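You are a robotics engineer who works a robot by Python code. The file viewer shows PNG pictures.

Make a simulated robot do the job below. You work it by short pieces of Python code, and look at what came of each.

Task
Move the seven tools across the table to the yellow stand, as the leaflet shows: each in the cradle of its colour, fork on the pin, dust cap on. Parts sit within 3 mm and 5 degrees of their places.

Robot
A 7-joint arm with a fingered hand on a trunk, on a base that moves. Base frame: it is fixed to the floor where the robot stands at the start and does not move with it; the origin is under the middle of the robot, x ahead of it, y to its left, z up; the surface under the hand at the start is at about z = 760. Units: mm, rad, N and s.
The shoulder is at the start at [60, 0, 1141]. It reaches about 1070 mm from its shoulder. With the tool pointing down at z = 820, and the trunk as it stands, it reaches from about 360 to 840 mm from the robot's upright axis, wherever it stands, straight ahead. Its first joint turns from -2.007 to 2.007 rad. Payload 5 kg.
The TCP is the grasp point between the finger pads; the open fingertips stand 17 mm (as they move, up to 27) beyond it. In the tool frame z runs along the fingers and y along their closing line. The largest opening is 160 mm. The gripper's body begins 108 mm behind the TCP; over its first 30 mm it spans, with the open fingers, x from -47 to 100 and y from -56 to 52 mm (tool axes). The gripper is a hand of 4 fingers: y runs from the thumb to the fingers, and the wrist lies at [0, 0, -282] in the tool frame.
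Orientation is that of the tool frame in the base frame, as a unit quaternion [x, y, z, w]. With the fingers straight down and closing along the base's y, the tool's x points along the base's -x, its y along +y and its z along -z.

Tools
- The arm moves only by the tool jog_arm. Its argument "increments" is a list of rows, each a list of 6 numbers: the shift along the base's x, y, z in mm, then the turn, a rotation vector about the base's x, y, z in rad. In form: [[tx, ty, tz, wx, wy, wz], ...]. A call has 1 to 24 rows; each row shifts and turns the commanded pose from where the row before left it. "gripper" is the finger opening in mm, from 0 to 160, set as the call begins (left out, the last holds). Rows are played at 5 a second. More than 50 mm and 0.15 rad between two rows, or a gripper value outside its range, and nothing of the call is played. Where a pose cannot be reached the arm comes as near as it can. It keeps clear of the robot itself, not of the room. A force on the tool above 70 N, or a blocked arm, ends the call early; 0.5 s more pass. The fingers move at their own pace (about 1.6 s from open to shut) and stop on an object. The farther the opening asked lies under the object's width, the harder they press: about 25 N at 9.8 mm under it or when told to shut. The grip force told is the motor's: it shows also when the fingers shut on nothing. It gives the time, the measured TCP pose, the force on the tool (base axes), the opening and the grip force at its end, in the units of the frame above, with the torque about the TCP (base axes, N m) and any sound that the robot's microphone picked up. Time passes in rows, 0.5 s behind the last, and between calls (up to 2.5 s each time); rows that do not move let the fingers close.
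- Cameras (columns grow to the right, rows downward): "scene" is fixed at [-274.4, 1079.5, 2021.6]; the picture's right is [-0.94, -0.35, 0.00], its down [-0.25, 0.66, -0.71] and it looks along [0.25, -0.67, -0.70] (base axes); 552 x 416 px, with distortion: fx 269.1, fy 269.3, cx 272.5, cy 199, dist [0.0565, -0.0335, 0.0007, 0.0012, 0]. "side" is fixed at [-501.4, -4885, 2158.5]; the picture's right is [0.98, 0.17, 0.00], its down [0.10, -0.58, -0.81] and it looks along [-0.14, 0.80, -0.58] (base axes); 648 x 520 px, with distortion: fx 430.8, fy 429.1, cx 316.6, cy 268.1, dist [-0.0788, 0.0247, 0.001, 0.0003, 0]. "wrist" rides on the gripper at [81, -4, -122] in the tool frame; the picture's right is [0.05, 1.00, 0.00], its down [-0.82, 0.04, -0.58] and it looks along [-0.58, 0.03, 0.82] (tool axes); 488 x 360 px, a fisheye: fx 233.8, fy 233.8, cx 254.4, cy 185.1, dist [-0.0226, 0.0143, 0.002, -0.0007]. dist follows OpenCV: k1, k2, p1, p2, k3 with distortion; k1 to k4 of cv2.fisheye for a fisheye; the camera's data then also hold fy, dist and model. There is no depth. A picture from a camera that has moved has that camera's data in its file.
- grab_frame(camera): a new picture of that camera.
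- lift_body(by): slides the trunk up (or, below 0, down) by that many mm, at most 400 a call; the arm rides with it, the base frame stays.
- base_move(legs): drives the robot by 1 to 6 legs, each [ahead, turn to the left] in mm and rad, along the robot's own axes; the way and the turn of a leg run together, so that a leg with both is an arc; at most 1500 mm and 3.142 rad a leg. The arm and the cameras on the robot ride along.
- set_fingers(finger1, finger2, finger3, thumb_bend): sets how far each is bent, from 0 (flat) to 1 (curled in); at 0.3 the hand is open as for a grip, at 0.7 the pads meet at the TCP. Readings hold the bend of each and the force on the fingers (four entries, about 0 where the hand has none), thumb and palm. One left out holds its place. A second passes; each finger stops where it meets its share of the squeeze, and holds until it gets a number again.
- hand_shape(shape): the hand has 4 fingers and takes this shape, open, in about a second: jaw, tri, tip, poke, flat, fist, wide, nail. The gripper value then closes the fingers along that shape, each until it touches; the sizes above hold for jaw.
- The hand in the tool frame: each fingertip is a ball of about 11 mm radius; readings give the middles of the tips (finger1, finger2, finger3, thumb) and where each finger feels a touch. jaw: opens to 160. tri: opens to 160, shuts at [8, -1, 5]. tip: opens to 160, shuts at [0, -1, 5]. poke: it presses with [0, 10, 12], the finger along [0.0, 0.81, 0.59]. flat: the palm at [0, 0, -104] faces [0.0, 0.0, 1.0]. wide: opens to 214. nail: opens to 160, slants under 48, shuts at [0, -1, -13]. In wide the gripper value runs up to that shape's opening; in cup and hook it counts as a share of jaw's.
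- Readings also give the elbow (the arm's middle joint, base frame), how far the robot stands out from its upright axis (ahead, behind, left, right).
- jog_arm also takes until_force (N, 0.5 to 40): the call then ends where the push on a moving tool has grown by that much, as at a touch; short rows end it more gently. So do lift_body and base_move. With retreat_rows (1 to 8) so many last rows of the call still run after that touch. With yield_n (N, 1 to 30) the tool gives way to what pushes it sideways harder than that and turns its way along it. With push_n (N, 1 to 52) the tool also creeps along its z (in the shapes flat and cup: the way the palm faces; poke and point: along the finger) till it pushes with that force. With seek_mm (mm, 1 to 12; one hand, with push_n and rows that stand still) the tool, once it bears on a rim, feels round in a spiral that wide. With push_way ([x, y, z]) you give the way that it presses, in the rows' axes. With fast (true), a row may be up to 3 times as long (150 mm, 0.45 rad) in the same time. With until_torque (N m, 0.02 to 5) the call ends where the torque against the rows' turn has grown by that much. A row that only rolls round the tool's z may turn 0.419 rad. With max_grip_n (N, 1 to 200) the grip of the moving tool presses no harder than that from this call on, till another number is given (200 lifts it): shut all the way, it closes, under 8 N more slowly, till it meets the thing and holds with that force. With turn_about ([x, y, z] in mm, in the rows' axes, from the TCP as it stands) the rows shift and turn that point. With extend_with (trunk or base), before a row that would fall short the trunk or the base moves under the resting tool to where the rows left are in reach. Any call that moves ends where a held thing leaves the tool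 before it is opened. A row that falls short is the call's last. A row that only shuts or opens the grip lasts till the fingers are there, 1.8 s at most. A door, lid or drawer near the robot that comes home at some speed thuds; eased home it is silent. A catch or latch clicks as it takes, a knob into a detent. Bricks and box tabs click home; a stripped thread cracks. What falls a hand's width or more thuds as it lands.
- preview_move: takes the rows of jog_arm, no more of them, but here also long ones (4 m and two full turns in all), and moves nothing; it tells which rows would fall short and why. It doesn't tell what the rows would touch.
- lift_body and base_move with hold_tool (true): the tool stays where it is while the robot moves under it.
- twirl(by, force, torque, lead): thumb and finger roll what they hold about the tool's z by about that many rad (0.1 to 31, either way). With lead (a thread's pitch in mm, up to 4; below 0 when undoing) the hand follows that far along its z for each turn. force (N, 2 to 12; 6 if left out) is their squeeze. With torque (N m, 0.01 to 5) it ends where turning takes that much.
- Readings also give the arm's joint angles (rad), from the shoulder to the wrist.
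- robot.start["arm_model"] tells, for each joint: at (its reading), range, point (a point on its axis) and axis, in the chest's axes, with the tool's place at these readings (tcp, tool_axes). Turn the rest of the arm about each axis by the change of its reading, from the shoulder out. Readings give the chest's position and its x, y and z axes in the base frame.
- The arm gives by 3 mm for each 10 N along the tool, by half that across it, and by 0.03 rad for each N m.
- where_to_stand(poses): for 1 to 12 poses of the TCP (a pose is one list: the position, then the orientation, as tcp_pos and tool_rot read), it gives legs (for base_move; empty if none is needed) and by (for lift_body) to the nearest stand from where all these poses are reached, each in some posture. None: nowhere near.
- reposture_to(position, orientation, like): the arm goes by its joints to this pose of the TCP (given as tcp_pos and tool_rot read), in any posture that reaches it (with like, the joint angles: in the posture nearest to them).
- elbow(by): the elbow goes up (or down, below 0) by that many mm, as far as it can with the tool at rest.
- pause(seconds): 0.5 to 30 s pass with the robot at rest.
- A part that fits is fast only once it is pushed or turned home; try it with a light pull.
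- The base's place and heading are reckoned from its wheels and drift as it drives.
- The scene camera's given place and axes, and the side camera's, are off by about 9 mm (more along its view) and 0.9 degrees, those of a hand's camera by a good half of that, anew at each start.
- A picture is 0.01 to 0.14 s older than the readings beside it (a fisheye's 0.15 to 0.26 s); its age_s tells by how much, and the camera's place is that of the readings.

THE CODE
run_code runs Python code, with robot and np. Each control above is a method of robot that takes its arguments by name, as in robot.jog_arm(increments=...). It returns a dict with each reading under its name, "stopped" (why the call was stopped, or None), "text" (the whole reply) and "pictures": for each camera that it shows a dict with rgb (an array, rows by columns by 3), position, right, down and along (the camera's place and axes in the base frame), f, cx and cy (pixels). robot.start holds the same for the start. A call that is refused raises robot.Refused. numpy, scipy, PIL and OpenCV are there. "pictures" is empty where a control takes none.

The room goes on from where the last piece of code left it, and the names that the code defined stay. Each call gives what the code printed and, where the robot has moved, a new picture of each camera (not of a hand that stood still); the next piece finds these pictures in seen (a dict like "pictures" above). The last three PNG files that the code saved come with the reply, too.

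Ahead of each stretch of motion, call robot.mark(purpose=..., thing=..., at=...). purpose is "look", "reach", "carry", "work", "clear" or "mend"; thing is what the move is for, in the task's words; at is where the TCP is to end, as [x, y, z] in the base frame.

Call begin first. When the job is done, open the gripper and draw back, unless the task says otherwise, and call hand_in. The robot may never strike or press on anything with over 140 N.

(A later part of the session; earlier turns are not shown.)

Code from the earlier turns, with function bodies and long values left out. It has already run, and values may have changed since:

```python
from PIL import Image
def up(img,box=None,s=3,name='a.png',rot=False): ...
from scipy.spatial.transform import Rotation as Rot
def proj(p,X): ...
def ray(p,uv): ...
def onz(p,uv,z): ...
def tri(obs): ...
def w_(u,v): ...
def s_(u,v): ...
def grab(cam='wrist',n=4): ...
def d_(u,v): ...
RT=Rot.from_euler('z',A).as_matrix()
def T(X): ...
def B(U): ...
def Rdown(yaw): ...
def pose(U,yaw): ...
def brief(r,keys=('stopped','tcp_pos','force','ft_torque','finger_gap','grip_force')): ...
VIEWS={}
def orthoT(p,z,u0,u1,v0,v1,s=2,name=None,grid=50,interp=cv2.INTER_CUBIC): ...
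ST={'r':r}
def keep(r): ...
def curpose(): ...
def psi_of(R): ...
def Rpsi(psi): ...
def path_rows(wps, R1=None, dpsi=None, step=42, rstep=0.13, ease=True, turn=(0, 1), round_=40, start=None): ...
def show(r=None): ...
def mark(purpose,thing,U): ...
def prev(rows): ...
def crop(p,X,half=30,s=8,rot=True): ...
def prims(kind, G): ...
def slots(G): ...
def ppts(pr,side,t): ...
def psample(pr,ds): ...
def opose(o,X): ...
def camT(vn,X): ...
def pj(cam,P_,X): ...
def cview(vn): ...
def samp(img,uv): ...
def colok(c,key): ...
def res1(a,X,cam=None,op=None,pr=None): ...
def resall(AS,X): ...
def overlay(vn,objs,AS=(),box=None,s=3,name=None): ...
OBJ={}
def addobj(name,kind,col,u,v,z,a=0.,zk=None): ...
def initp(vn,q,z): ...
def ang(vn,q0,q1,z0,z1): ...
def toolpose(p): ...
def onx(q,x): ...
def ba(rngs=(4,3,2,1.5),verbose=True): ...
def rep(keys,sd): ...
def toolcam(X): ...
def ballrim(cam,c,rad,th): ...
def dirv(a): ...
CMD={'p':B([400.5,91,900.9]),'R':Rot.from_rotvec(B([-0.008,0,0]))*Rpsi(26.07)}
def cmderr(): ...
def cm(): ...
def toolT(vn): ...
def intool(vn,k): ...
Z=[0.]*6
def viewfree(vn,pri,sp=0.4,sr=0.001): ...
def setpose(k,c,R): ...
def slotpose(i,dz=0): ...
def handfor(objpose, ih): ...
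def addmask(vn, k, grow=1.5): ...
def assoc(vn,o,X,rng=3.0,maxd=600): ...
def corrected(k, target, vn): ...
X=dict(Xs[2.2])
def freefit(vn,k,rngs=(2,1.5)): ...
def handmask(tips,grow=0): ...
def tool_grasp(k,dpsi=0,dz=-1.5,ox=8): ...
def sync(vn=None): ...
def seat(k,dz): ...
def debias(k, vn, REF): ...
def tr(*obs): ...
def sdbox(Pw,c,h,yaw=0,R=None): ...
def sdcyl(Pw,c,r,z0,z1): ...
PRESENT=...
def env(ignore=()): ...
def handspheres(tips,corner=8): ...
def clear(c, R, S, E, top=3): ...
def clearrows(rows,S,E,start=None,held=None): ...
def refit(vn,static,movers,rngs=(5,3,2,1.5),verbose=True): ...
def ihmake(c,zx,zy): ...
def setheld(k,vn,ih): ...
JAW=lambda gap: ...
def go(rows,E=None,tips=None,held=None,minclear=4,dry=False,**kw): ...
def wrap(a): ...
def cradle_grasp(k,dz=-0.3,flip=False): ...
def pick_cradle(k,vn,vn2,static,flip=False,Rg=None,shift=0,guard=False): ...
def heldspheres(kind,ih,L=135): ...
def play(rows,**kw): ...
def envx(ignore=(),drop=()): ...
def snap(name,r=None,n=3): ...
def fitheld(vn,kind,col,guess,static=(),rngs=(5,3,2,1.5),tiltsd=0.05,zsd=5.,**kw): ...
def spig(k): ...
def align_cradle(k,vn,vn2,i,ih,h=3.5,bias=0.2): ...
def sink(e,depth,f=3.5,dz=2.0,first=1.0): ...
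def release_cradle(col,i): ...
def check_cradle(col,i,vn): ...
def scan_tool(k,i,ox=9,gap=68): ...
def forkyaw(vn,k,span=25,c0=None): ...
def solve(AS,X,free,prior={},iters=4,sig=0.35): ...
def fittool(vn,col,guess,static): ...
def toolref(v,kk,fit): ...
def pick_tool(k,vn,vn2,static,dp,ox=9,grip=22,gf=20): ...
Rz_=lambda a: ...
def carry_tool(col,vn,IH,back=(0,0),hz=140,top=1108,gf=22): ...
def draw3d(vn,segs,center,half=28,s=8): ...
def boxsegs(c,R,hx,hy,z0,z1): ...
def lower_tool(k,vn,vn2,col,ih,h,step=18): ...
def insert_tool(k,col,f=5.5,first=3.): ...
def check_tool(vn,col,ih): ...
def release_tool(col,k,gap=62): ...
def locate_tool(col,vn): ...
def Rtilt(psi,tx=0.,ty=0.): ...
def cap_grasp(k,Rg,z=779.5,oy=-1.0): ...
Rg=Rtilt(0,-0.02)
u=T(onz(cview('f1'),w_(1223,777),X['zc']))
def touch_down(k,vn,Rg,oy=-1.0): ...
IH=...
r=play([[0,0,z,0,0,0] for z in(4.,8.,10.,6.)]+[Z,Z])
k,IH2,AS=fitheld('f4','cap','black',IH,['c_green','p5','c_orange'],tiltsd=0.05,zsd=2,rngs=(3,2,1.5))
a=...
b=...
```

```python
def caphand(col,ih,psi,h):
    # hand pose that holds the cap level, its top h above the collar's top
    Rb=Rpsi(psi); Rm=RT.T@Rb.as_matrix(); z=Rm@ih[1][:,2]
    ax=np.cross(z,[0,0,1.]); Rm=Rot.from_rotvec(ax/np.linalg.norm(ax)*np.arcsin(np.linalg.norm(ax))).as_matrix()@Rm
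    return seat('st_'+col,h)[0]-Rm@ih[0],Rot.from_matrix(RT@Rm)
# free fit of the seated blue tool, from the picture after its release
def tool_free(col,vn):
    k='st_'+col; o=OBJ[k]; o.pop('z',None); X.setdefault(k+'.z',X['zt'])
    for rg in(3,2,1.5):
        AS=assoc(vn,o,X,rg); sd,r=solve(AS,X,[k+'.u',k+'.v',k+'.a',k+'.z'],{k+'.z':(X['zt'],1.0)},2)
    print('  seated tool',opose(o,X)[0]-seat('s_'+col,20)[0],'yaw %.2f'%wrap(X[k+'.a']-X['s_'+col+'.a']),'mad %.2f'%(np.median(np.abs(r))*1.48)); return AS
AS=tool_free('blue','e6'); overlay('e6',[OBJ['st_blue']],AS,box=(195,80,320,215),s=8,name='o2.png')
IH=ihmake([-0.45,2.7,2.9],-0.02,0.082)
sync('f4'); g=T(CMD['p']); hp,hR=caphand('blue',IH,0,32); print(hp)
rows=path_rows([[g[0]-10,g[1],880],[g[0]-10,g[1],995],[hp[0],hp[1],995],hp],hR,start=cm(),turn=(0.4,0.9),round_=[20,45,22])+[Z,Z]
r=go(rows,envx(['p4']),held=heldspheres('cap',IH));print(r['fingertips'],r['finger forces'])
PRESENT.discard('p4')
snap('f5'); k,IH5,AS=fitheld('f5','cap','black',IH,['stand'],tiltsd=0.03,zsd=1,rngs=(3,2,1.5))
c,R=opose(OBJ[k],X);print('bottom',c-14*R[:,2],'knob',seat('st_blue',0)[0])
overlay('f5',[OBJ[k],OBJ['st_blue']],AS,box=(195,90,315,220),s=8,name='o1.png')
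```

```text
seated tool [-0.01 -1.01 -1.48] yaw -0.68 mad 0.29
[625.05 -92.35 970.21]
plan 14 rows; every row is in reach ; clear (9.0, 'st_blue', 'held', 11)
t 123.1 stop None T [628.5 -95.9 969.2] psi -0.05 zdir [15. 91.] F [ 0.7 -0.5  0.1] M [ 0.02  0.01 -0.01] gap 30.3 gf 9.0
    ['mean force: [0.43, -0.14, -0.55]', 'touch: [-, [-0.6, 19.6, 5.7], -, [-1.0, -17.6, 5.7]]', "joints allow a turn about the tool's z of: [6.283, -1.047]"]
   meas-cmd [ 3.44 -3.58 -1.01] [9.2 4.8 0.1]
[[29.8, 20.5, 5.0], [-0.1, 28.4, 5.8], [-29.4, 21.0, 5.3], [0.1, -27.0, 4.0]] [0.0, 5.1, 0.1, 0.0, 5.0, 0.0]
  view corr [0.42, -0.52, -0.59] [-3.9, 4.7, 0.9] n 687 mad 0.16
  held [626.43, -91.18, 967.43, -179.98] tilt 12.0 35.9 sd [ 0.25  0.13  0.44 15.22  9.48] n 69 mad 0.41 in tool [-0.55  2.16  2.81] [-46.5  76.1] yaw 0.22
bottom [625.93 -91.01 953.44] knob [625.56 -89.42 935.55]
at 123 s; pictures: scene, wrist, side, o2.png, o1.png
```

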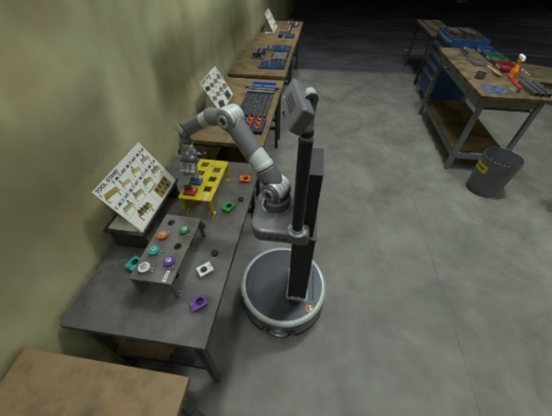

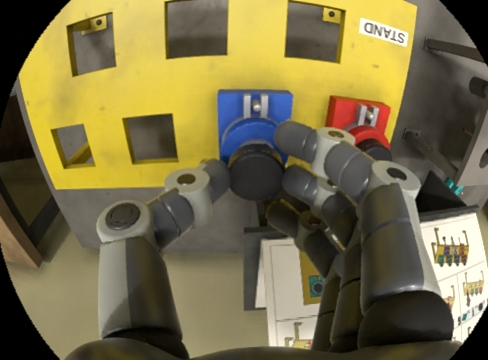

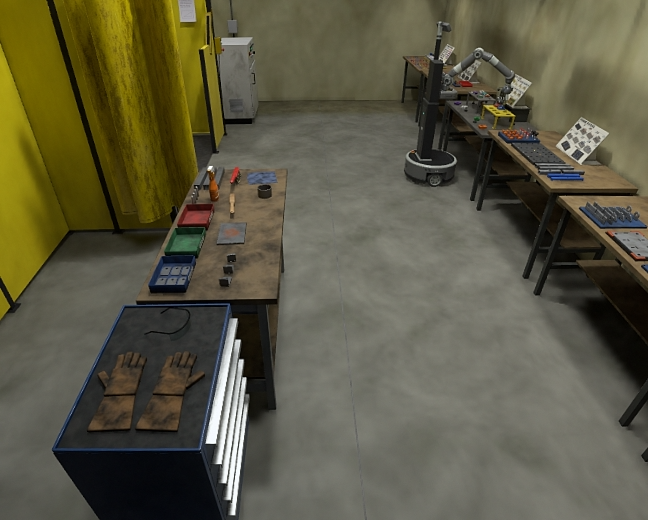

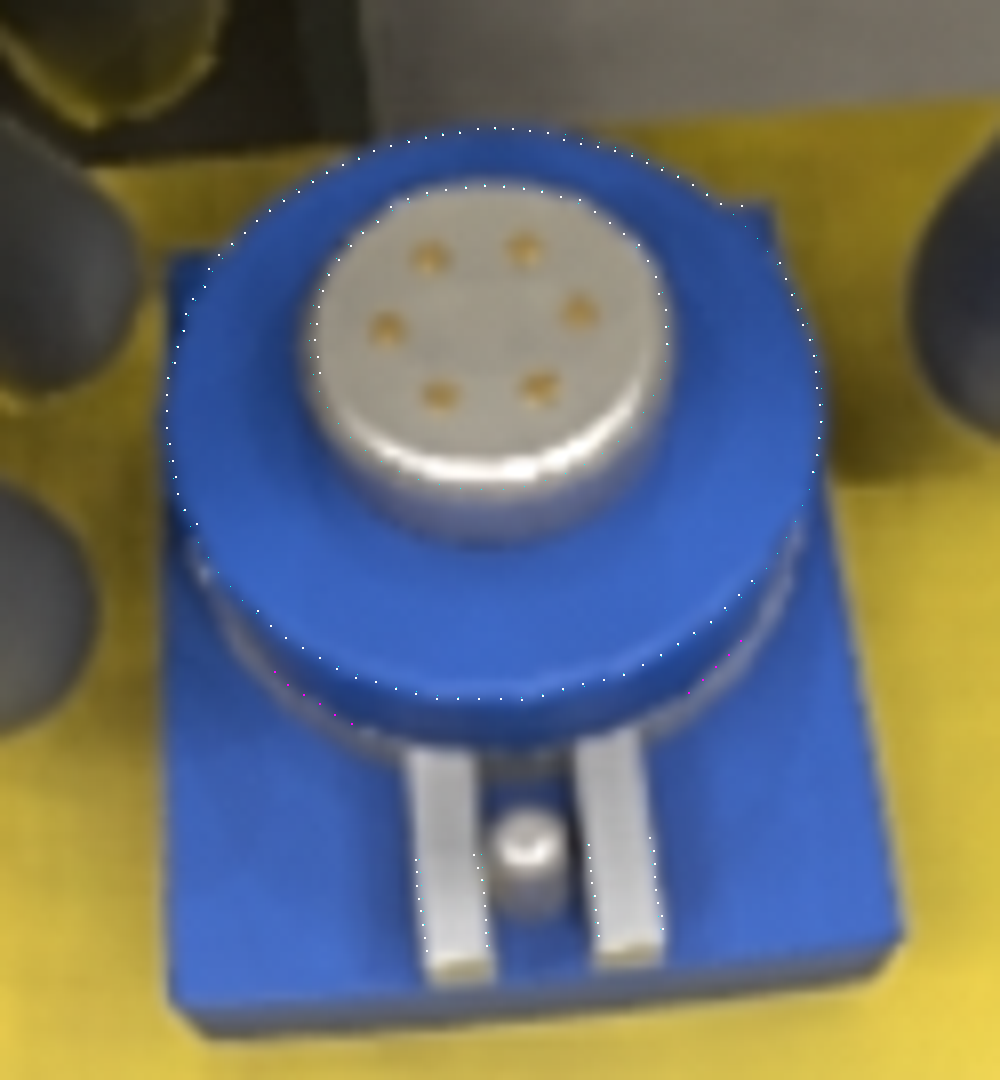

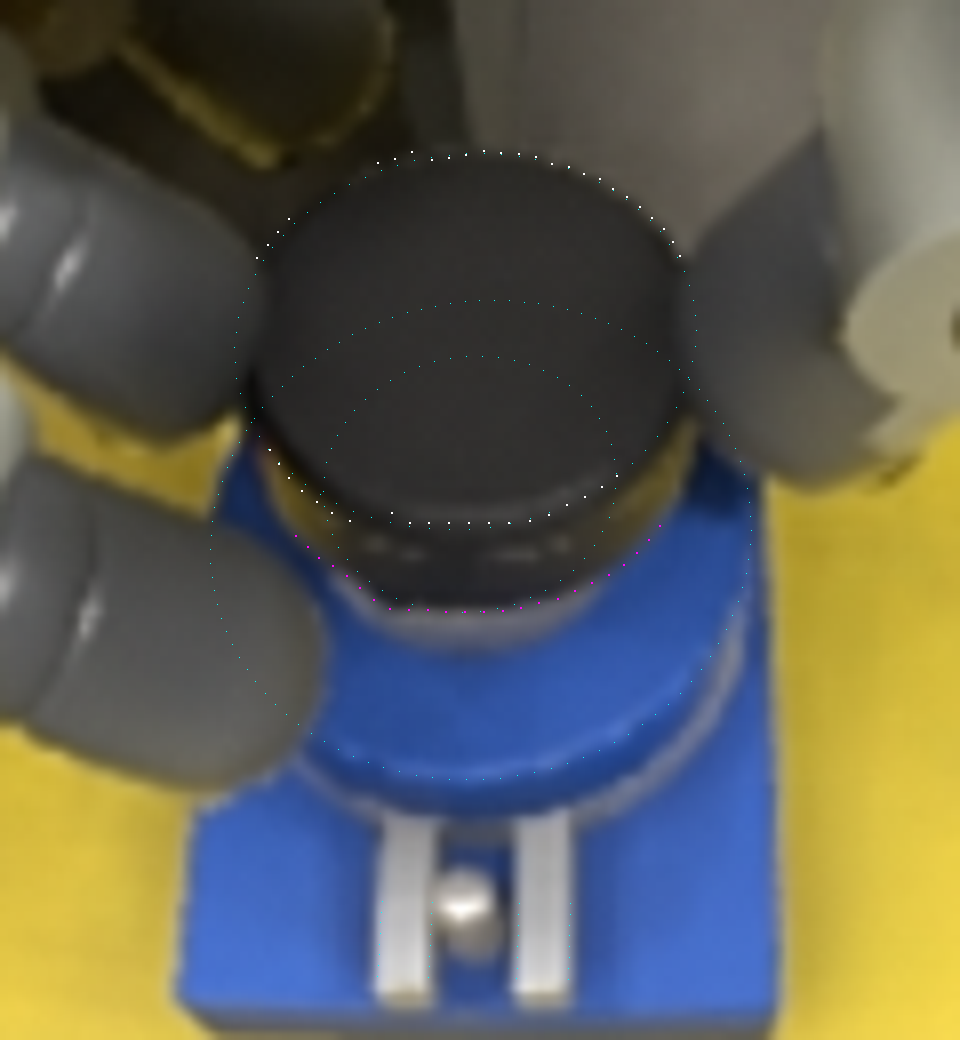

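```python
def cap_err(k,col):
    c,R=opose(OBJ[k],X); return c-14*R[:,2]-seat('st_'+col,0)[0]
def cap_align(k,col,vn2,ih,h=12.0):
    e=cap_err(k,col); d=h-e[2]
    r=play([list(map(float,np.r_[B([-e[0]/2,-e[1]/2,d/2]),0,0,0]))]*2+[Z,Z]); show()
    snap(vn2); k2,ih,AS=fitheld(vn2,'cap','black',ih,['stand'],tiltsd=0.02,zsd=0.5,rngs=(2,1.5,1.5))
    e=cap_err(k2,col); print('  error',e); return k2,ih,e
def cap_press(e,f=5):
    n=int(np.ceil((e[2]+1.5-1)/2.5))
    rows=[list(map(float,np.r_[B([-e[0],-e[1],-1.0]),0,0,0]))]+[[0,0,-float((e[2]+0.5)/n),0,0,0]]*n+[[0,0,-1.,0,0,0]]*2
    r=play(rows,until_force=f); show(); print(r['fingertips'],r['finger forces']); return r
k,IH6,e=cap_align(k,'blue','f6',IH5)
if np.hypot(*e[:2])<1.5:
    r=cap_press(e)
    snap('f7'); k,IH7,AS=fitheld('f7','cap','black',IH6,['stand'],tiltsd=0.03,zsd=1.5,rngs=(3,2,1.5)); print(cap_err(k,'blue'))
    up(VIEWS['f7']['rgb'],(195,90,315,220),8,'z.png',True)
```

```text
t 123.9 stop None T [627.6 -92.7 963.5] psi -0.05 zdir [17. 91.] F [-0.4 -0.   0.6] M [-0.03 -0.04  0.  ] gap 30.3 gf 8.8
    ['mean force: [-0.43, -0.34, -0.71]', 'touch: [-, [-0.5, 19.9, 6.3], -, [-1.8, -17.3, 4.7]]', "joints allow a turn about the tool's z of: [6.283, -1.047]"]
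  view corr [-0.24, 0.45, -0.43] [-1.2, -0.1, 1.1] n 702 mad 0.16
  held [627.2, -89.43, 961.15, -179.99] tilt 17.9 35.1 sd [ 0.2   0.12  0.34 13.12  8.21] n 73 mad 0.34 in tool [-0.57  2.12  2.81] [-51.   71.5] yaw 0.23
  error [ 1.15  0.24 11.61]
t 125.9 stop stopped in row 7: the force on the tool changed by as much as was asked; the commanded pose now lies on the row's line, as far along as the tool got T [625.6 -93.8 955.3] psi -0.05 zdir [17. 91.] F [-0.7  0.1  2.6] M [-0.06 -0.01  0.01] gap 30.4 gf 8.7
    ['touch: [-, [0.0, 20.3, 5.6], -, [0.6, -16.6, 4.6]]', "joints allow a turn about the tool's z of: [6.283, -1.047]", 'heard: snap', "stopped in row 7: the force on the tool changed by as much as was asked; the commanded pose now lies on the row's line, as far along as the tool got"]
[[29.8, 20.5, 5.0], [-0.1, 28.4, 5.8], [-29.4, 21.0, 5.3], [-0.3, -25.3, 3.3]] [0.0, 6.2, 0.1, 0.0, 6.1, 0.0]
  view corr [-0.62, 0.34, -0.95] [-1.3, 0.7, 1.0] n 718 mad 0.16
  held [625.29, -89.33, 951.62, -179.99] tilt -5.0 43.1 sd [ 0.24  0.14  0.39 13.98  8.72] n 70 mad 0.26 in tool [-0.32  2.5   2.35] [-59.5  92.8] yaw 0.30
[-0.87  0.02  2.08]
at 126 s; pictures: scene, wrist, side, z.png
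```

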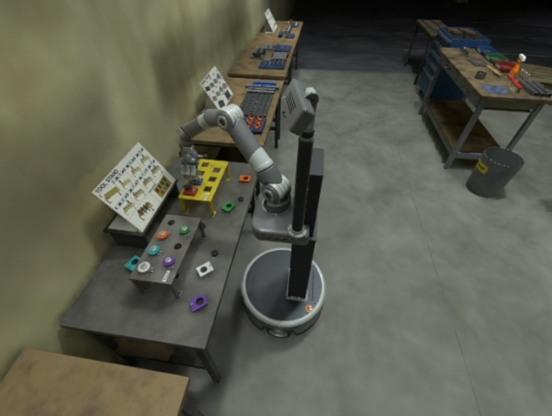

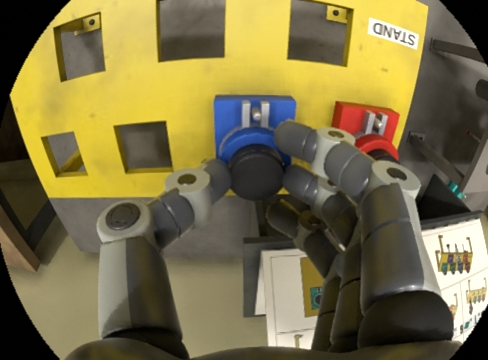

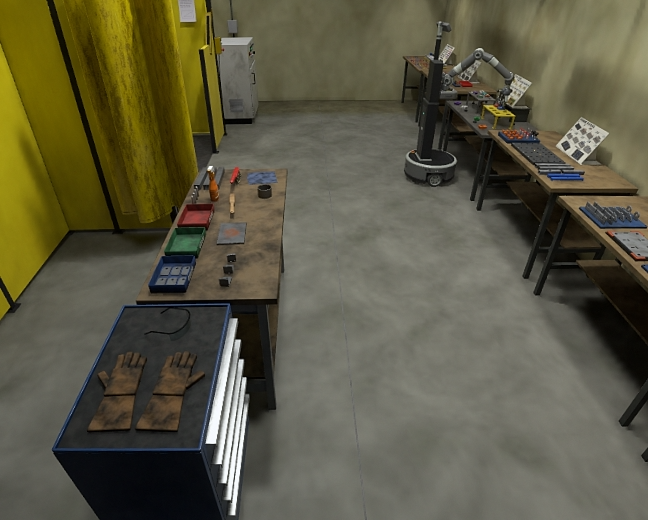

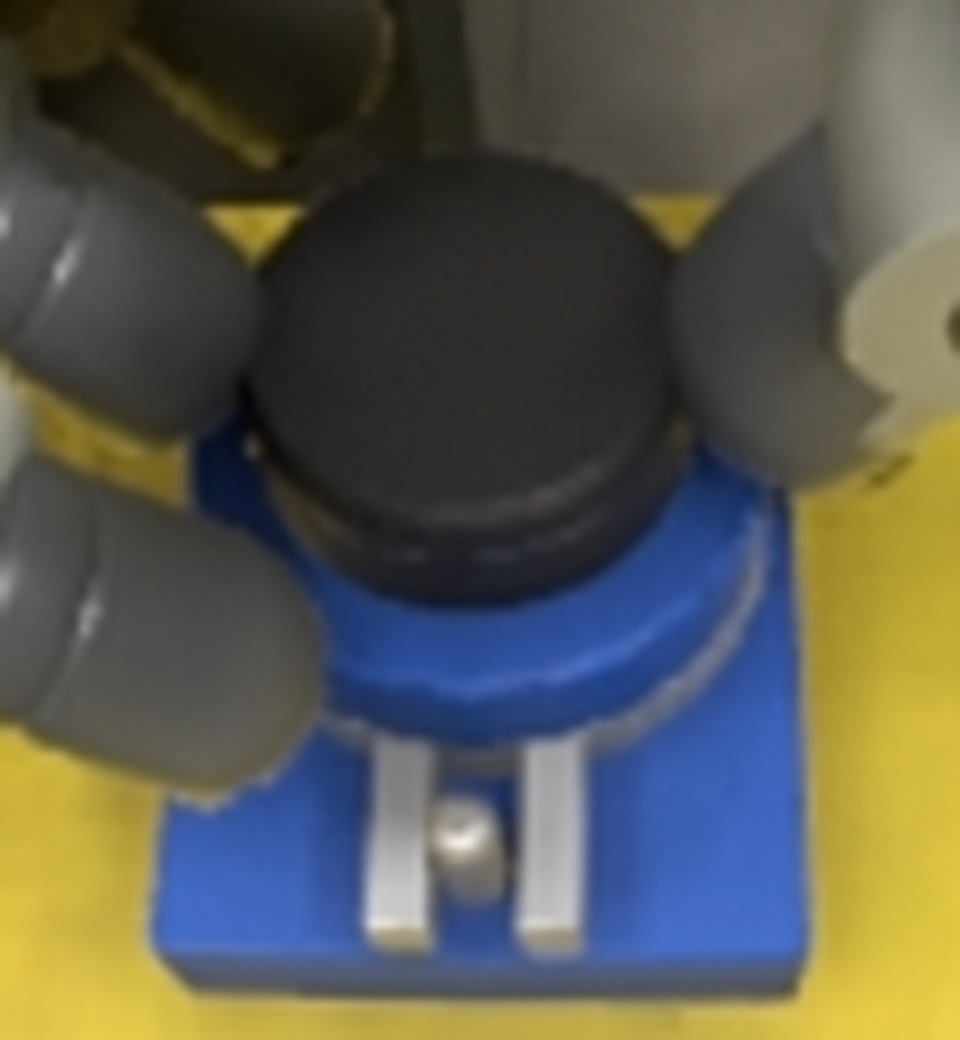

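```python
def release_cap(col,gap=48):
    sync(); mark('clear','dust cap',T(CMD['p'])+[0,0,40])
    r=play([Z],gripper=gap); show(); print(r.get('touch')); OBJ['st_'+col]['capped']=True
release_cap('blue')
def cap_check(col,vn):
    k='sp_'+col; c=seat('st_'+col,15)[0]; o=addobj(k,'cap','black',*c); o['anypol']=True; refit(vn,['stand'],[],verbose=False)
    for rg in(3,2,1.5):
        AS=assoc(vn,o,X,rg); sd,r=solve(AS,X,[k+'.u',k+'.v',k+'.z'],{},2)
    print('  cap',col,opose(o,X)[0],'off the tool',opose(o,X)[0]-seat('st_'+col,0)[0],'n',len(r),'mad %.2f'%(np.median(np.abs(r))*1.48))
snap('f8'); cap_check('blue','f8'); cap_check('red','d6')
E=env(['c_green'])
g,psi=cradle_grasp('c_green')
for tx in(0,-0.03,-0.05):
  for gap in(72,):
    Rg=Rtilt(psi,tx); S=handspheres(JAW(gap))
    print(tx,gap,[(dz,clear(g+[0,0,dz],Rg,S,E,1)[0]) for dz in(0,10,20,30,45,60,80)])
    print('   out 18',[(dz,clear(g+[-18,0,dz],Rg,S,E,1)[0][0]) for dz in(20,30,45,60,80,100,120)])
```

```text
t 127.0 stop None T [627.3 -92.5 954.1] psi -0.17 zdir [17. 93.] F [-0.3 -0.1 -0.1] M [ 0.01 -0.   -0.03] gap 46.9 gf 0.1
    ['mean force: [-0.34, -0.29, 1.04]', "joints allow a turn about the tool's z of: [6.283, -1.047]"]
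None
  cap blue [624.93 -89.23 951.45] off the tool [-0.63  0.19 15.91] n 90 mad 0.36
  cap red [625.89   6.57 953.52] off the tool [ 0.53  0.41 16.51] n 52 mad 0.09
0 72 [(0, (2.7, 'stand', 'f1')), (10, (-1.1, 'stand', 'f1')), (20, (-4.9, 'stand', 'f1')), (30, (-8.6, 'stand', 'f1')), (45, (-13.7, 'stand', 'f1')), (60, (-11.4, 'stand', 'f1')), (80, (-7.7, 'stand', 'f1'))]
   out 18 [(20, 11.6), (30, 7.8), (45, 4.3), (60, 5.5), (80, 9.4), (100, 14.2), (120, 20.8)]
-0.03 72 [(0, (4.2, 'stand', 'f1')), (10, (0.1, 'stand', 'f1')), (20, (-4.0, 'stand', 'f1')), (30, (-8.1, 'stand', 'f1')), (45, (-12.0, 'stand', 'f1')), (60, (-9.9, 'stand', 'f1')), (80, (-6.8, 'stand', 'f1'))]
   out 18 [(20, 12.5), (30, 8.4), (45, 6.0), (60, 7.4), (80, 10.8), (100, 15.2), (120, 21.4)]
-0.05 72 [(0, (5.5, 'stand', 'f1')), (10, (1.2, 'stand', 'f1')), (20, (-3.0, 'stand', 'f1')), (30, (-7.0, 'stand', 'f1')), (45, (-10.8, 'stand', 'f1')), (60, (-8.9, 'stand', 'f1')), (80, (-6.1, 'stand', 'f1'))]
   out 18 [(20, 13.2), (30, 9.0), (45, 7.2), (60, 8.7), (80, 11.9), (100, 16.0), (120, 21.9)]
at 127 s; pictures: scene, wrist, side
```

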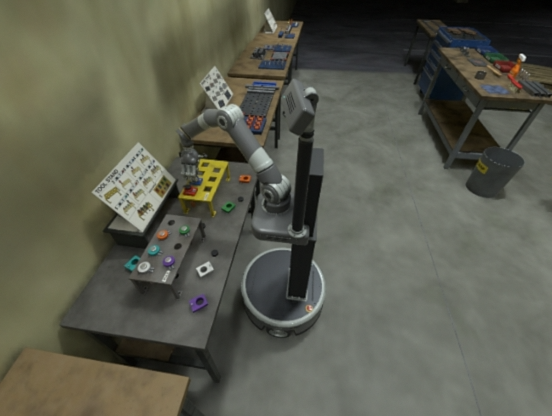

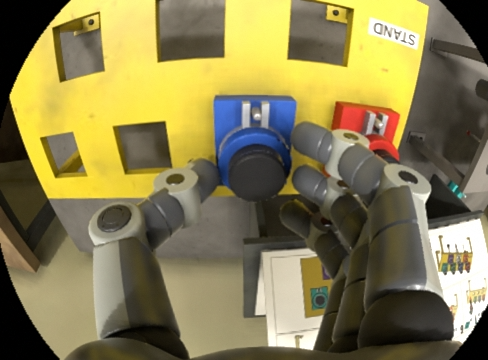

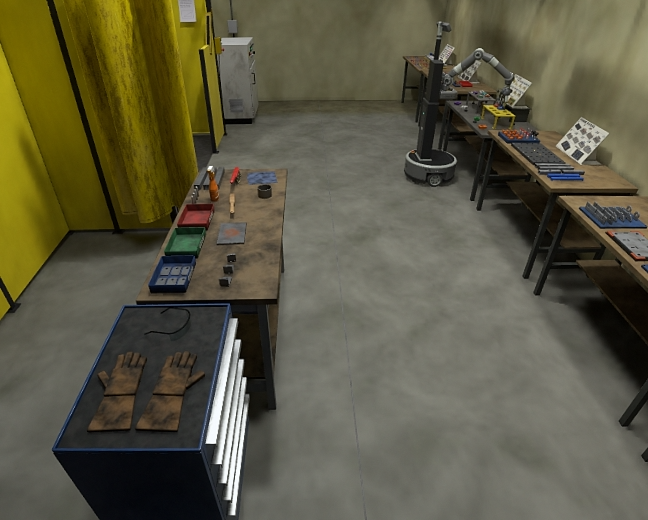

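```python
Rg=Rtilt(psi,-0.045); gG=g+[0,0,0.3]-dirv(X['c_green.a'])*1.5
S=handspheres(JAW(68)); E=env(); Ec={'c':E.pop('c_green')}
for dz,out in[(120,24),(60,24),(45,22),(30,17),(22,11),(15,6),(10,3.5),(5,1.5),(0,0.5)]:
    print(dz,out,clear(gG+[-out,0,dz],Rg,S,E,1),clear(gG+[-out,0,dz],Rg,S,Ec,1))
sync('f8'); g0=T(CMD['p'])
rows=path_rows([[g0[0],g0[1],1000],[gG[0]-26,gG[1],1000],gG+[-25,0,55],gG+[-19,0,32]],Rg,start=cm(),turn=(0.1,0.72),round_=[25,60,10],rstep=0.145)+[Z]
mark('reach','green cradle',gG)
r=go(rows,envx(['st_blue','s_blue']),JAW(68),gripper=68)
snap('g1'); AS=refit('g1',['p5','p2','p3'],['c_green'])
overlay('g1',[OBJ[k] for k in ['c_green','p5','p2']],AS,name='o1.png');print(r['fingertips'],r['joint angles'])
```

```text
120 24 [(29.6, 'stand', 'f1')] [(94.1, 'c', 'f1')]
60 24 [(15.7, 'stand', 'f1')] [(36.9, 'c', 'f1')]
45 22 [(12.3, 'stand', 'f1')] [(25.0, 'c', 'f1')]
30 17 [(9.0, 'stand', 'f1')] [(15.0, 'c', 'f1')]
22 11 [(6.8, 'stand', 'f1')] [(7.9, 'c', 'f3')]
15 6 [(5.1, 'stand', 'f1')] [(4.1, 'c', 'f3')]
10 3.5 [(5.1, 'stand', 'f1')] [(3.1, 'c', 'f3')]
5 1.5 [(5.3, 'stand', 'f1')] [(3.6, 'c', 'f3')]
0 0.5 [(6.3, 'stand', 'f1')] [(4.5, 'c', 'f3')]
plan 21 rows; every row is in reach ; clear (10.2, 'stand', 'f1', 19)
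t 131.4 stop None T [387.9 -23.1 820.3] psi -113.43 zdir [ 41. -14.] F [-1.   0.2 -0.3] M [-0.04  0.01 -0.03] gap 67.2 gf 0.1
    ["joints allow a turn about the tool's z of: [4.538, -3.84]"]
   meas-cmd [1.21 1.71 2.2 ] [ 3.4 -0.1  5.1]
  view corr [-1.32, 0.38, 1.35] [-0.1, 1.5, -1.1] n 318 mad 0.33
   c_green [403.17, -29.73, 66.02] moved [ 0.35 -0.17] n 268 in tool [-0.9  15.7  34.57]
[[29.9, 44.2, 7.4], [-0.1, 43.8, 5.6], [-30.3, 43.9, 5.9], [0.2, -46.2, 4.2]] [0.449, 0.464, -0.098, 2.417, 0.166, 0.262, -0.389]
at 131 s; pictures: scene, wrist, side, o1.png
```

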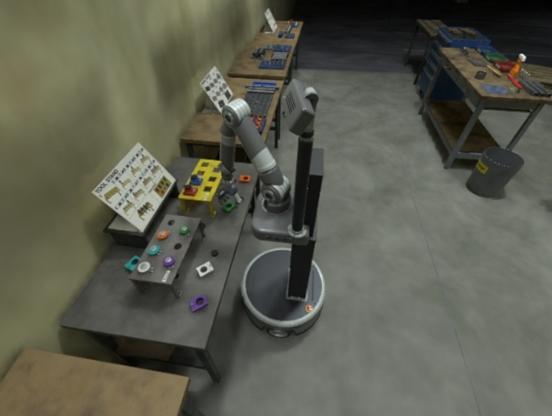

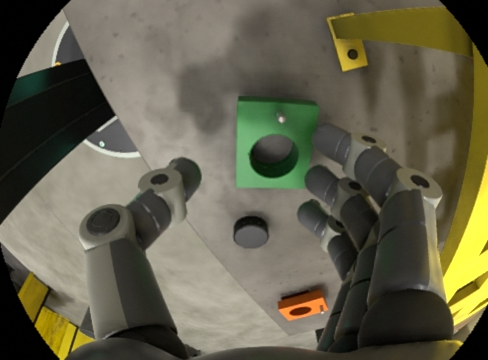

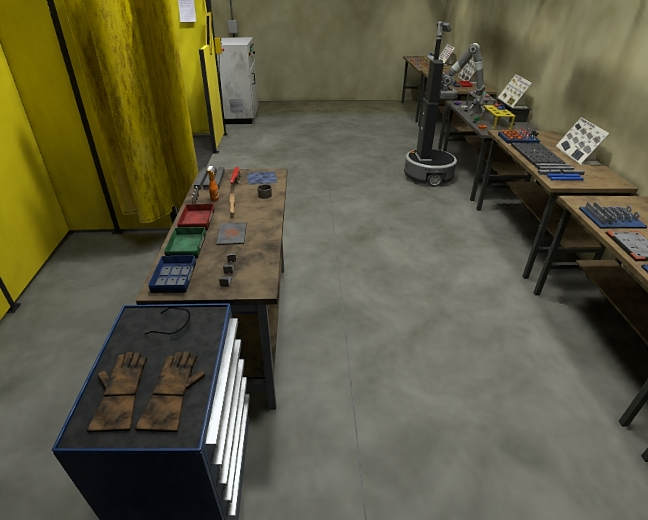

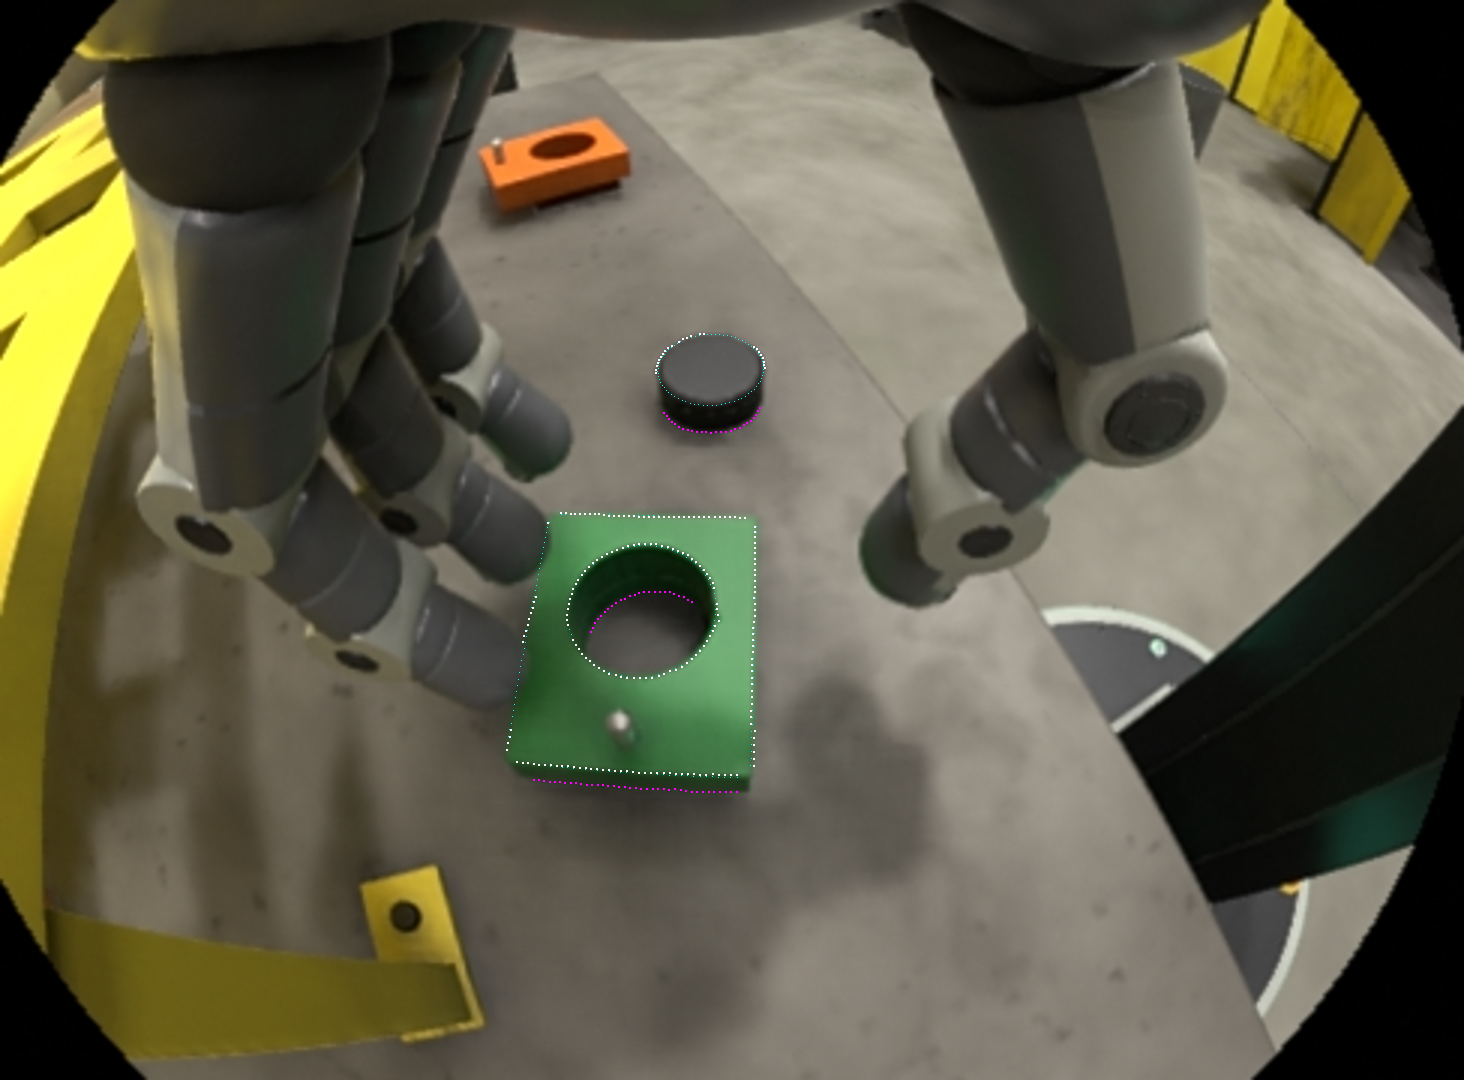

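```python
import inspect
sync('g1'); g,psi=cradle_grasp('c_green'); a=X['c_green.a']; gG=g+[0,0,0.3]-dirv(a)*1.5
print(g,psi,gG,T(CMD['p']),psi_of(CMD['R']),psi_of(Rg))
wps=[gG+np.array([-out,0,dz]) for dz,out in[(30,17),(22,11),(15,6),(10,3.5),(5,1.5),(0,0.5)]]
Rg=Rtilt(psi,-0.045)
rows=path_rows(wps,Rg,start=cm(),step=7,turn=(0,0.4),round_=2)
go(rows,env(['c_green']),JAW(68),dry=True)
print(np.round(rows,2))
print(clearrows(rows,handspheres(JAW(68)),{'c':env()['c_green']}))
print(ST['r']['fingertips'])
overlay('g1',['c_green','p5','p2','c_orange'],name='a.png') if False else None
Image.fromarray(VIEWS['g1']['rgb']).resize((976,720)).save('a.png')
```

```text
[406.65 -23.62 785.8 ] -113.9767575601448 [406.04 -24.99 786.1 ] [387.75 -22.23 819.98] -113.43582753925126 -113.7155440774859
plan 8 rows; every row is in reach ; clear (4.7, 'stand', 'f1', 5)
[[ 1.1  -1.48 -2.35 -0.   -0.   -0.  ]
 [ 3.17 -0.47 -4.87 -0.   -0.   -0.  ]
 [ 3.5   0.71 -4.79 -0.   -0.   -0.  ]
 [ 3.41  0.69 -4.86 -0.   -0.   -0.  ]
 [ 2.95  0.6  -5.15  0.    0.    0.  ]
 [ 2.32  0.47 -5.48  0.    0.    0.  ]
 [ 1.13  0.23 -4.33  0.    0.    0.  ]
 [ 0.4   0.08 -2.05  0.    0.    0.  ]]
(3.0, 'c', 'f2', 5)
[[29.9, 44.2, 7.4], [-0.1, 43.8, 5.6], [-30.3, 43.9, 5.9], [0.2, -46.2, 4.2]]
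at 131 s; pictures: scene, wrist, side, a.png
```

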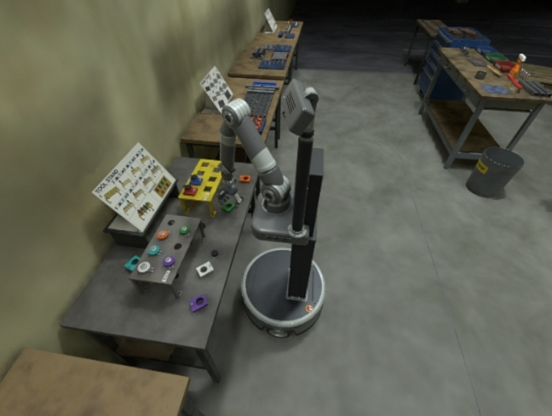

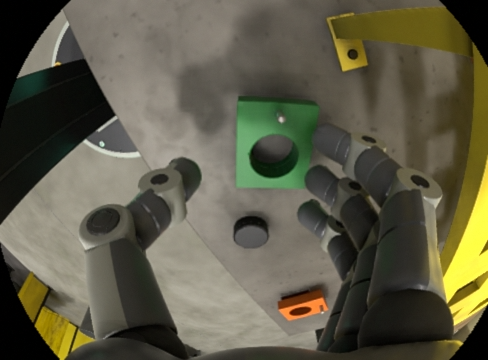

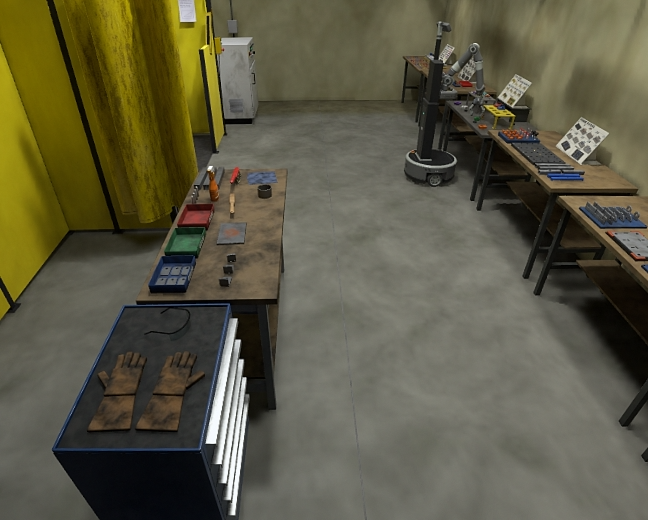

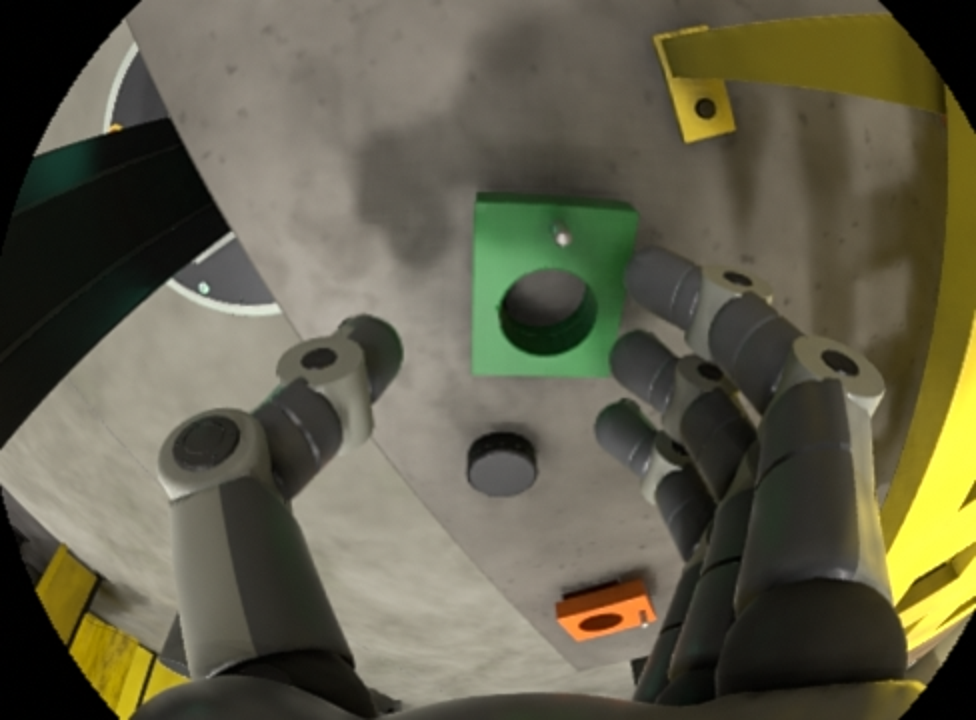

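```python
r=play(rows+[Z],until_force=6); show(); cmderr(); print(r['finger forces'],r.get('touch'))
snap('g2'); AS=refit('g2',['p5','c_orange'],['c_green'])
print(intool('g2','c_green'))
```

```text
t 133.6 stop None T [405.1 -27.2 785. ] psi -113.94 zdir [ 41. -24.] F [ 0.6  0.1 -0.3] M [-0.03 -0.01  0.02] gap 67.2 gf 0.1
    ["joints allow a turn about the tool's z of: [4.538, -3.84]"]
   meas-cmd [-0.43 -2.22 -1.1 ] [-5.4 -0.3  0.7]
[0.0, 0.0, 0.0, 0.0, 0.1, 0.0] None
  view corr [-1.69, -0.23, 0.74] [-0.5, 1.3, -1.2] n 356 mad 0.35
   c_green [403.26, -29.77, 66.37] moved [ 0.1  -0.04] n 284 in tool [-4.32 -0.42 -0.16]
(array([-4.32, -0.42, -0.16]), array([[ 1.  , -0.  , -0.  ],
       [-0.  , -1.  ,  0.05],
       [-0.  , -0.05, -1.  ]]))
at 134 s; pictures: scene, wrist, side
```

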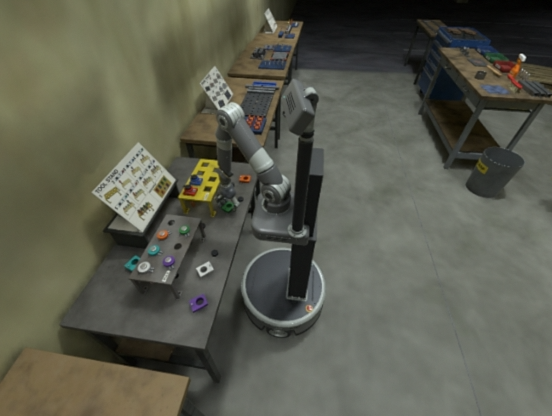

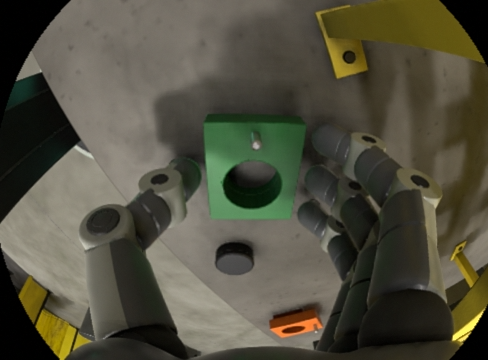

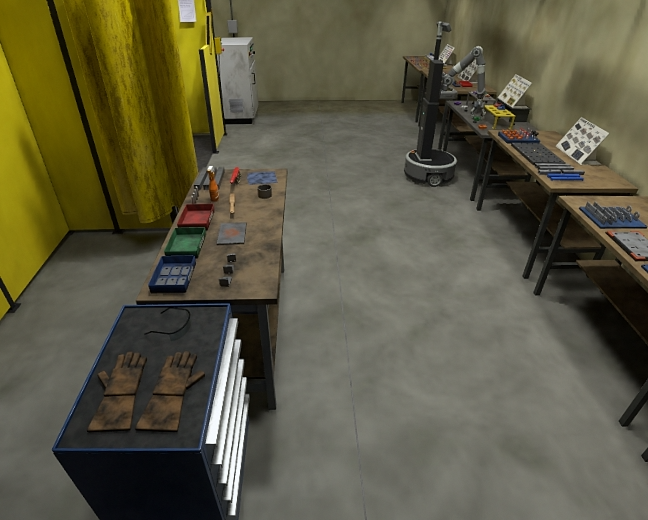

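```python
ih=intool('g2','c_green')
r=play([Z],gripper=46,max_grip_n=16);show();print(r['fingertips'],r['finger forces'],r.get('touch'))
snap('g2g'); k,IH,AS=fitheld('g2g','cradle','green',ih,['p5','c_orange']); PRESENT.discard('c_green')
print(IH[0],Rot.from_matrix(IH[1]@np.diag([1,-1,-1])).as_rotvec())
sync('g2g'); g0=T(CMD['p'])
hp,hR=handfor(slotpose(2,X['cH']+10),IH); print(hp,psi_of(hR))
wps=[g0+np.array([-out,0,dz]) for dz,out in[(5,1.5),(10,3.5),(15,6.5),(22,12),(32,20),(60,27)]]+[[g0[0]-27,g0[1],930],[g0[0]+40,g0[1]-30,1002],[hp[0]-10,hp[1],1002],hp]
rows=path_rows(wps,hR,start=cm(),turn=(0.3,0.88),round_=[2,2,2,3,5,10,30,30,30],step=40)+[Z,Z]
go(rows,env(),held=heldspheres('cradle',IH),dry=True)
print(np.round(rows,2))
```

```text
t 134.9 stop None T [404.8 -27.2 785. ] psi -113.94 zdir [ 41. -24.] F [ 0.4  0.2 -0.9] M [ 0.01 -0.   -0.02] gap 53.2 gf 15.4
    ['mean force: [0.11, -0.15, 0.09]', 'touch: [[29.9, 28.5, 6.0], [-0.4, 28.7, 6.3], [-29.6, 29.9, 6.1], [-0.4, -28.3, 3.6]]', "joints allow a turn about the tool's z of: [4.538, -3.84]"]
[[29.9, 37.1, 6.1], [-0.1, 37.2, 6.4], [-30.4, 37.4, 6.8], [0.2, -39.7, 3.6]] [5.1, 5.1, 4.8, 0.0, 14.9, 0.0] [[29.9, 28.5, 6.0], [-0.4, 28.7, 6.3], [-29.6, 29.9, 6.1], [-0.4, -28.3, 3.6]]
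  view corr [-1.81, -0.63, 0.03] [0.1, 0.6, -0.9] n 70 mad 0.15
  held [403.52, -29.57, 786.78, 65.83] tilt 3.4 10.6 sd [0.05 0.08 0.15 3.08 3.63 0.11] n 234 mad 0.38 in tool [-3.56 -0.04 -1.6 ] [-1. 60.] yaw 0.30
  loose [403.53, -29.56, 786.78, 65.83] tilt 3.0 11.2 n 234 mad 0.38 spigot [403.25 -29.48 761.24]
[-3.55 -0.04 -1.61] [0.06 0.   0.01]
[ 623.44 -182.01  935.27] 0.9044054096499066
plan 25 rows; every row is in reach ; clear (8.3, 'stand', 'f1', 0)
[[ -8.15  -1.66  17.31   0.     0.     0.  ]
 [-16.21  -3.3   34.18   0.     0.     0.  ]
 [ -2.1   -0.43  38.54   0.     0.     0.  ]
 [  1.24  -0.28  38.63   0.     0.     0.  ]
 [ 10.77  -2.41  26.42   0.     0.     0.06]
 [ 12.07  -2.7   13.96   0.     0.     0.13]
 [ 13.01  -2.91  13.08   0.     0.     0.13]
 [ 13.01  -2.91  13.08   0.     0.     0.13]
 [ 14.12  -3.81  11.55   0.    -0.     0.13]
 [ 16.07  -5.74   7.43   0.    -0.     0.13]
 [ 16.92  -7.33   2.61   0.    -0.     0.13]
 [ 16.9   -7.95   0.06   0.    -0.     0.13]
 [ 16.9   -7.96   0.     0.    -0.     0.13]
 [ 16.9   -7.96   0.     0.    -0.     0.13]
 [ 16.9   -7.96   0.     0.    -0.     0.13]
 [ 16.9   -7.96   0.     0.    -0.     0.13]
 [ 16.9   -7.96   0.     0.    -0.     0.13]
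 [ 16.9   -7.96   0.     0.    -0.     0.13]
 [ 16.9   -7.96   0.     0.    -0.     0.13]
 [ 16.67  -7.57  -2.88   0.    -0.     0.13]
 [ 16.01  -5.39 -21.78   0.    -0.     0.06]
 [  4.43   0.75 -28.67   0.     0.     0.  ]
 [  1.97   0.4  -13.4    0.     0.     0.  ]
 [  0.     0.     0.     0.     0.     0.  ]
 [  0.     0.     0.     0.     0.     0.  ]]
at 135 s; pictures: scene, wrist, side
```

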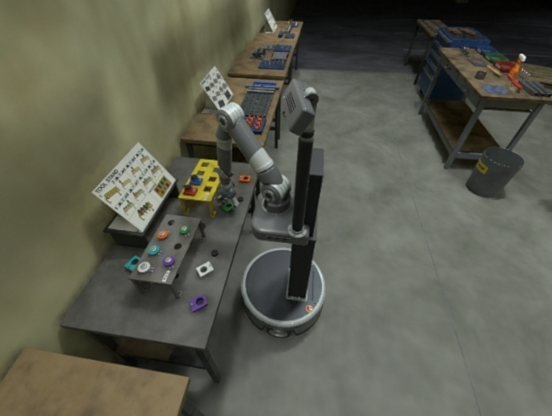

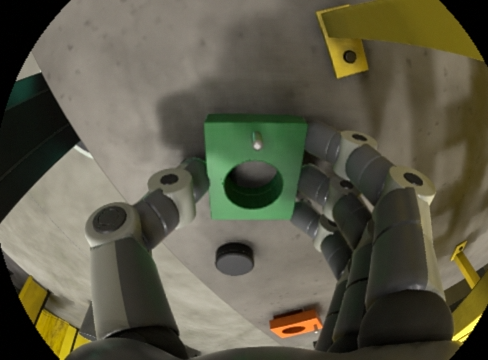

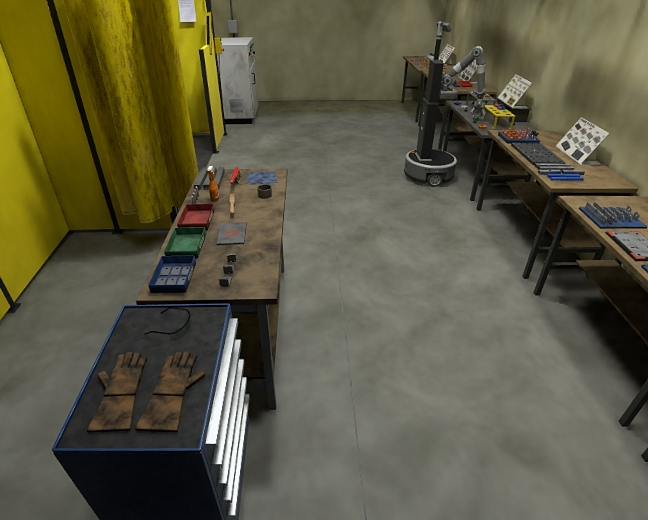

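```python
mark('carry','green cradle',hp-[0,0,20])
r=go(rows[:24],env(),held=heldspheres('cradle',IH))
snap('g3'); k,IH,AS=fitheld('g3','cradle','green',IH,['stand'])
print(spig(k)-slotpose(2)[0], wrap(X[k+'.a']-180-X['stand.a']))
```

```text
plan 24 rows; every row is in reach ; clear (8.3, 'stand', 'f1', 0)
t 140.0 stop None T [ 623.  -182.7  935. ] psi 0.79 zdir [ 1. 54.] F [ 0.4  0.4 -0.3] M [-0.05  0.03 -0.01] gap 53.2 gf 16.0
    ['touch: [[29.4, 29.1, 5.6], [0.2, 29.4, 6.2], [-29.5, 28.8, 6.2], [0.5, -29.0, 4.8]]', "joints allow a turn about the tool's z of: [6.283, -0.698]"]
   meas-cmd [-0.46 -0.66 -0.27] [-6.3 -1.5 -2.1]
  view corr [0.08, -0.27, -0.59] [-1.0, 2.1, 0.7] n 386 mad 0.23
  held [624.88, -182.31, 936.54, -179.16] tilt 2.8 8.0 sd [0.12 0.04 0.17 3.61 2.58 0.1 ] n 148 mad 0.16 in tool [-3.35  0.02 -2.29] [-8.2 52.3] yaw -0.06
  loose [625.09, -182.33, 936.29, -179.16] tilt 3.6 6.4 n 197 mad 0.18 spigot [ 624.92 -182.24  910.75]
[-2.07 -0.15  9.42] 0.24057024611903444
at 140 s; pictures: scene, wrist, side
```

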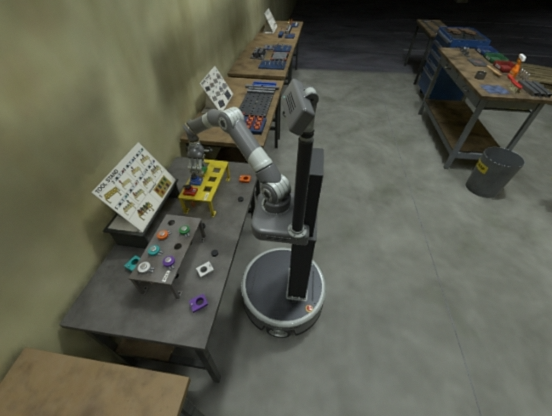

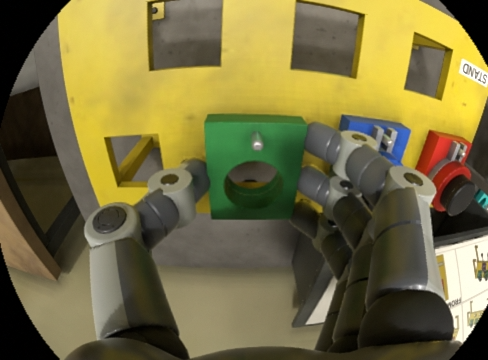

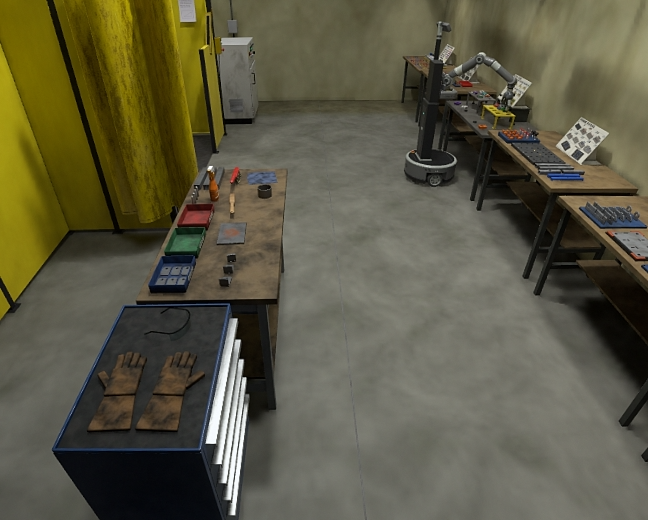

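```python
k,IH,e=align_cradle(k,'g3','g4',2,IH)
print(clear(T(CMD['p'])-[0,0,10],CMD['R'],handspheres(JAW(65)),envx(drop=['stand']),3))
```

```text
t 141.2 stop None T [ 624.9 -183.7  928.6] psi 0.66 zdir [ 9. 57.] F [ 0.8  0.1 -0.9] M [-0.01 -0.02  0.01] gap 53.2 gf 16.5
    ['mean force: [-0.16, 0.0, -0.89]', 'touch: [[30.7, 29.2, 6.0], [-0.1, 29.4, 5.3], [-29.9, 29.0, 5.9], [0.1, -29.3, 4.1]]', "joints allow a turn about the tool's z of: [6.283, -0.698]"]
  view corr [-1.2, -0.06, -0.99] [-1.4, 1.2, 0.4] n 383 mad 0.21
  held [627.09, -182.94, 930.51, -179.15] tilt 5.5 -1.1 sd [0.12 0.04 0.17 3.55 2.52 0.11] n 147 mad 0.14 in tool [-3.24  0.05 -2.39] [-7.8 51.2] yaw -0.10
  loose [627.36, -182.95, 930.18, -179.11] tilt 7.2 -2.7 n 195 mad 0.18 spigot [ 627.43 -182.77  904.64]
  error [ 0.44 -0.68  3.31] yaw 0.28
[(4.4, 'st_blue', 'f2'), (8.2, 's_blue', 'f1'), (79.0, 'sl4', 'thumb')]
at 141 s; pictures: scene, wrist, side
```

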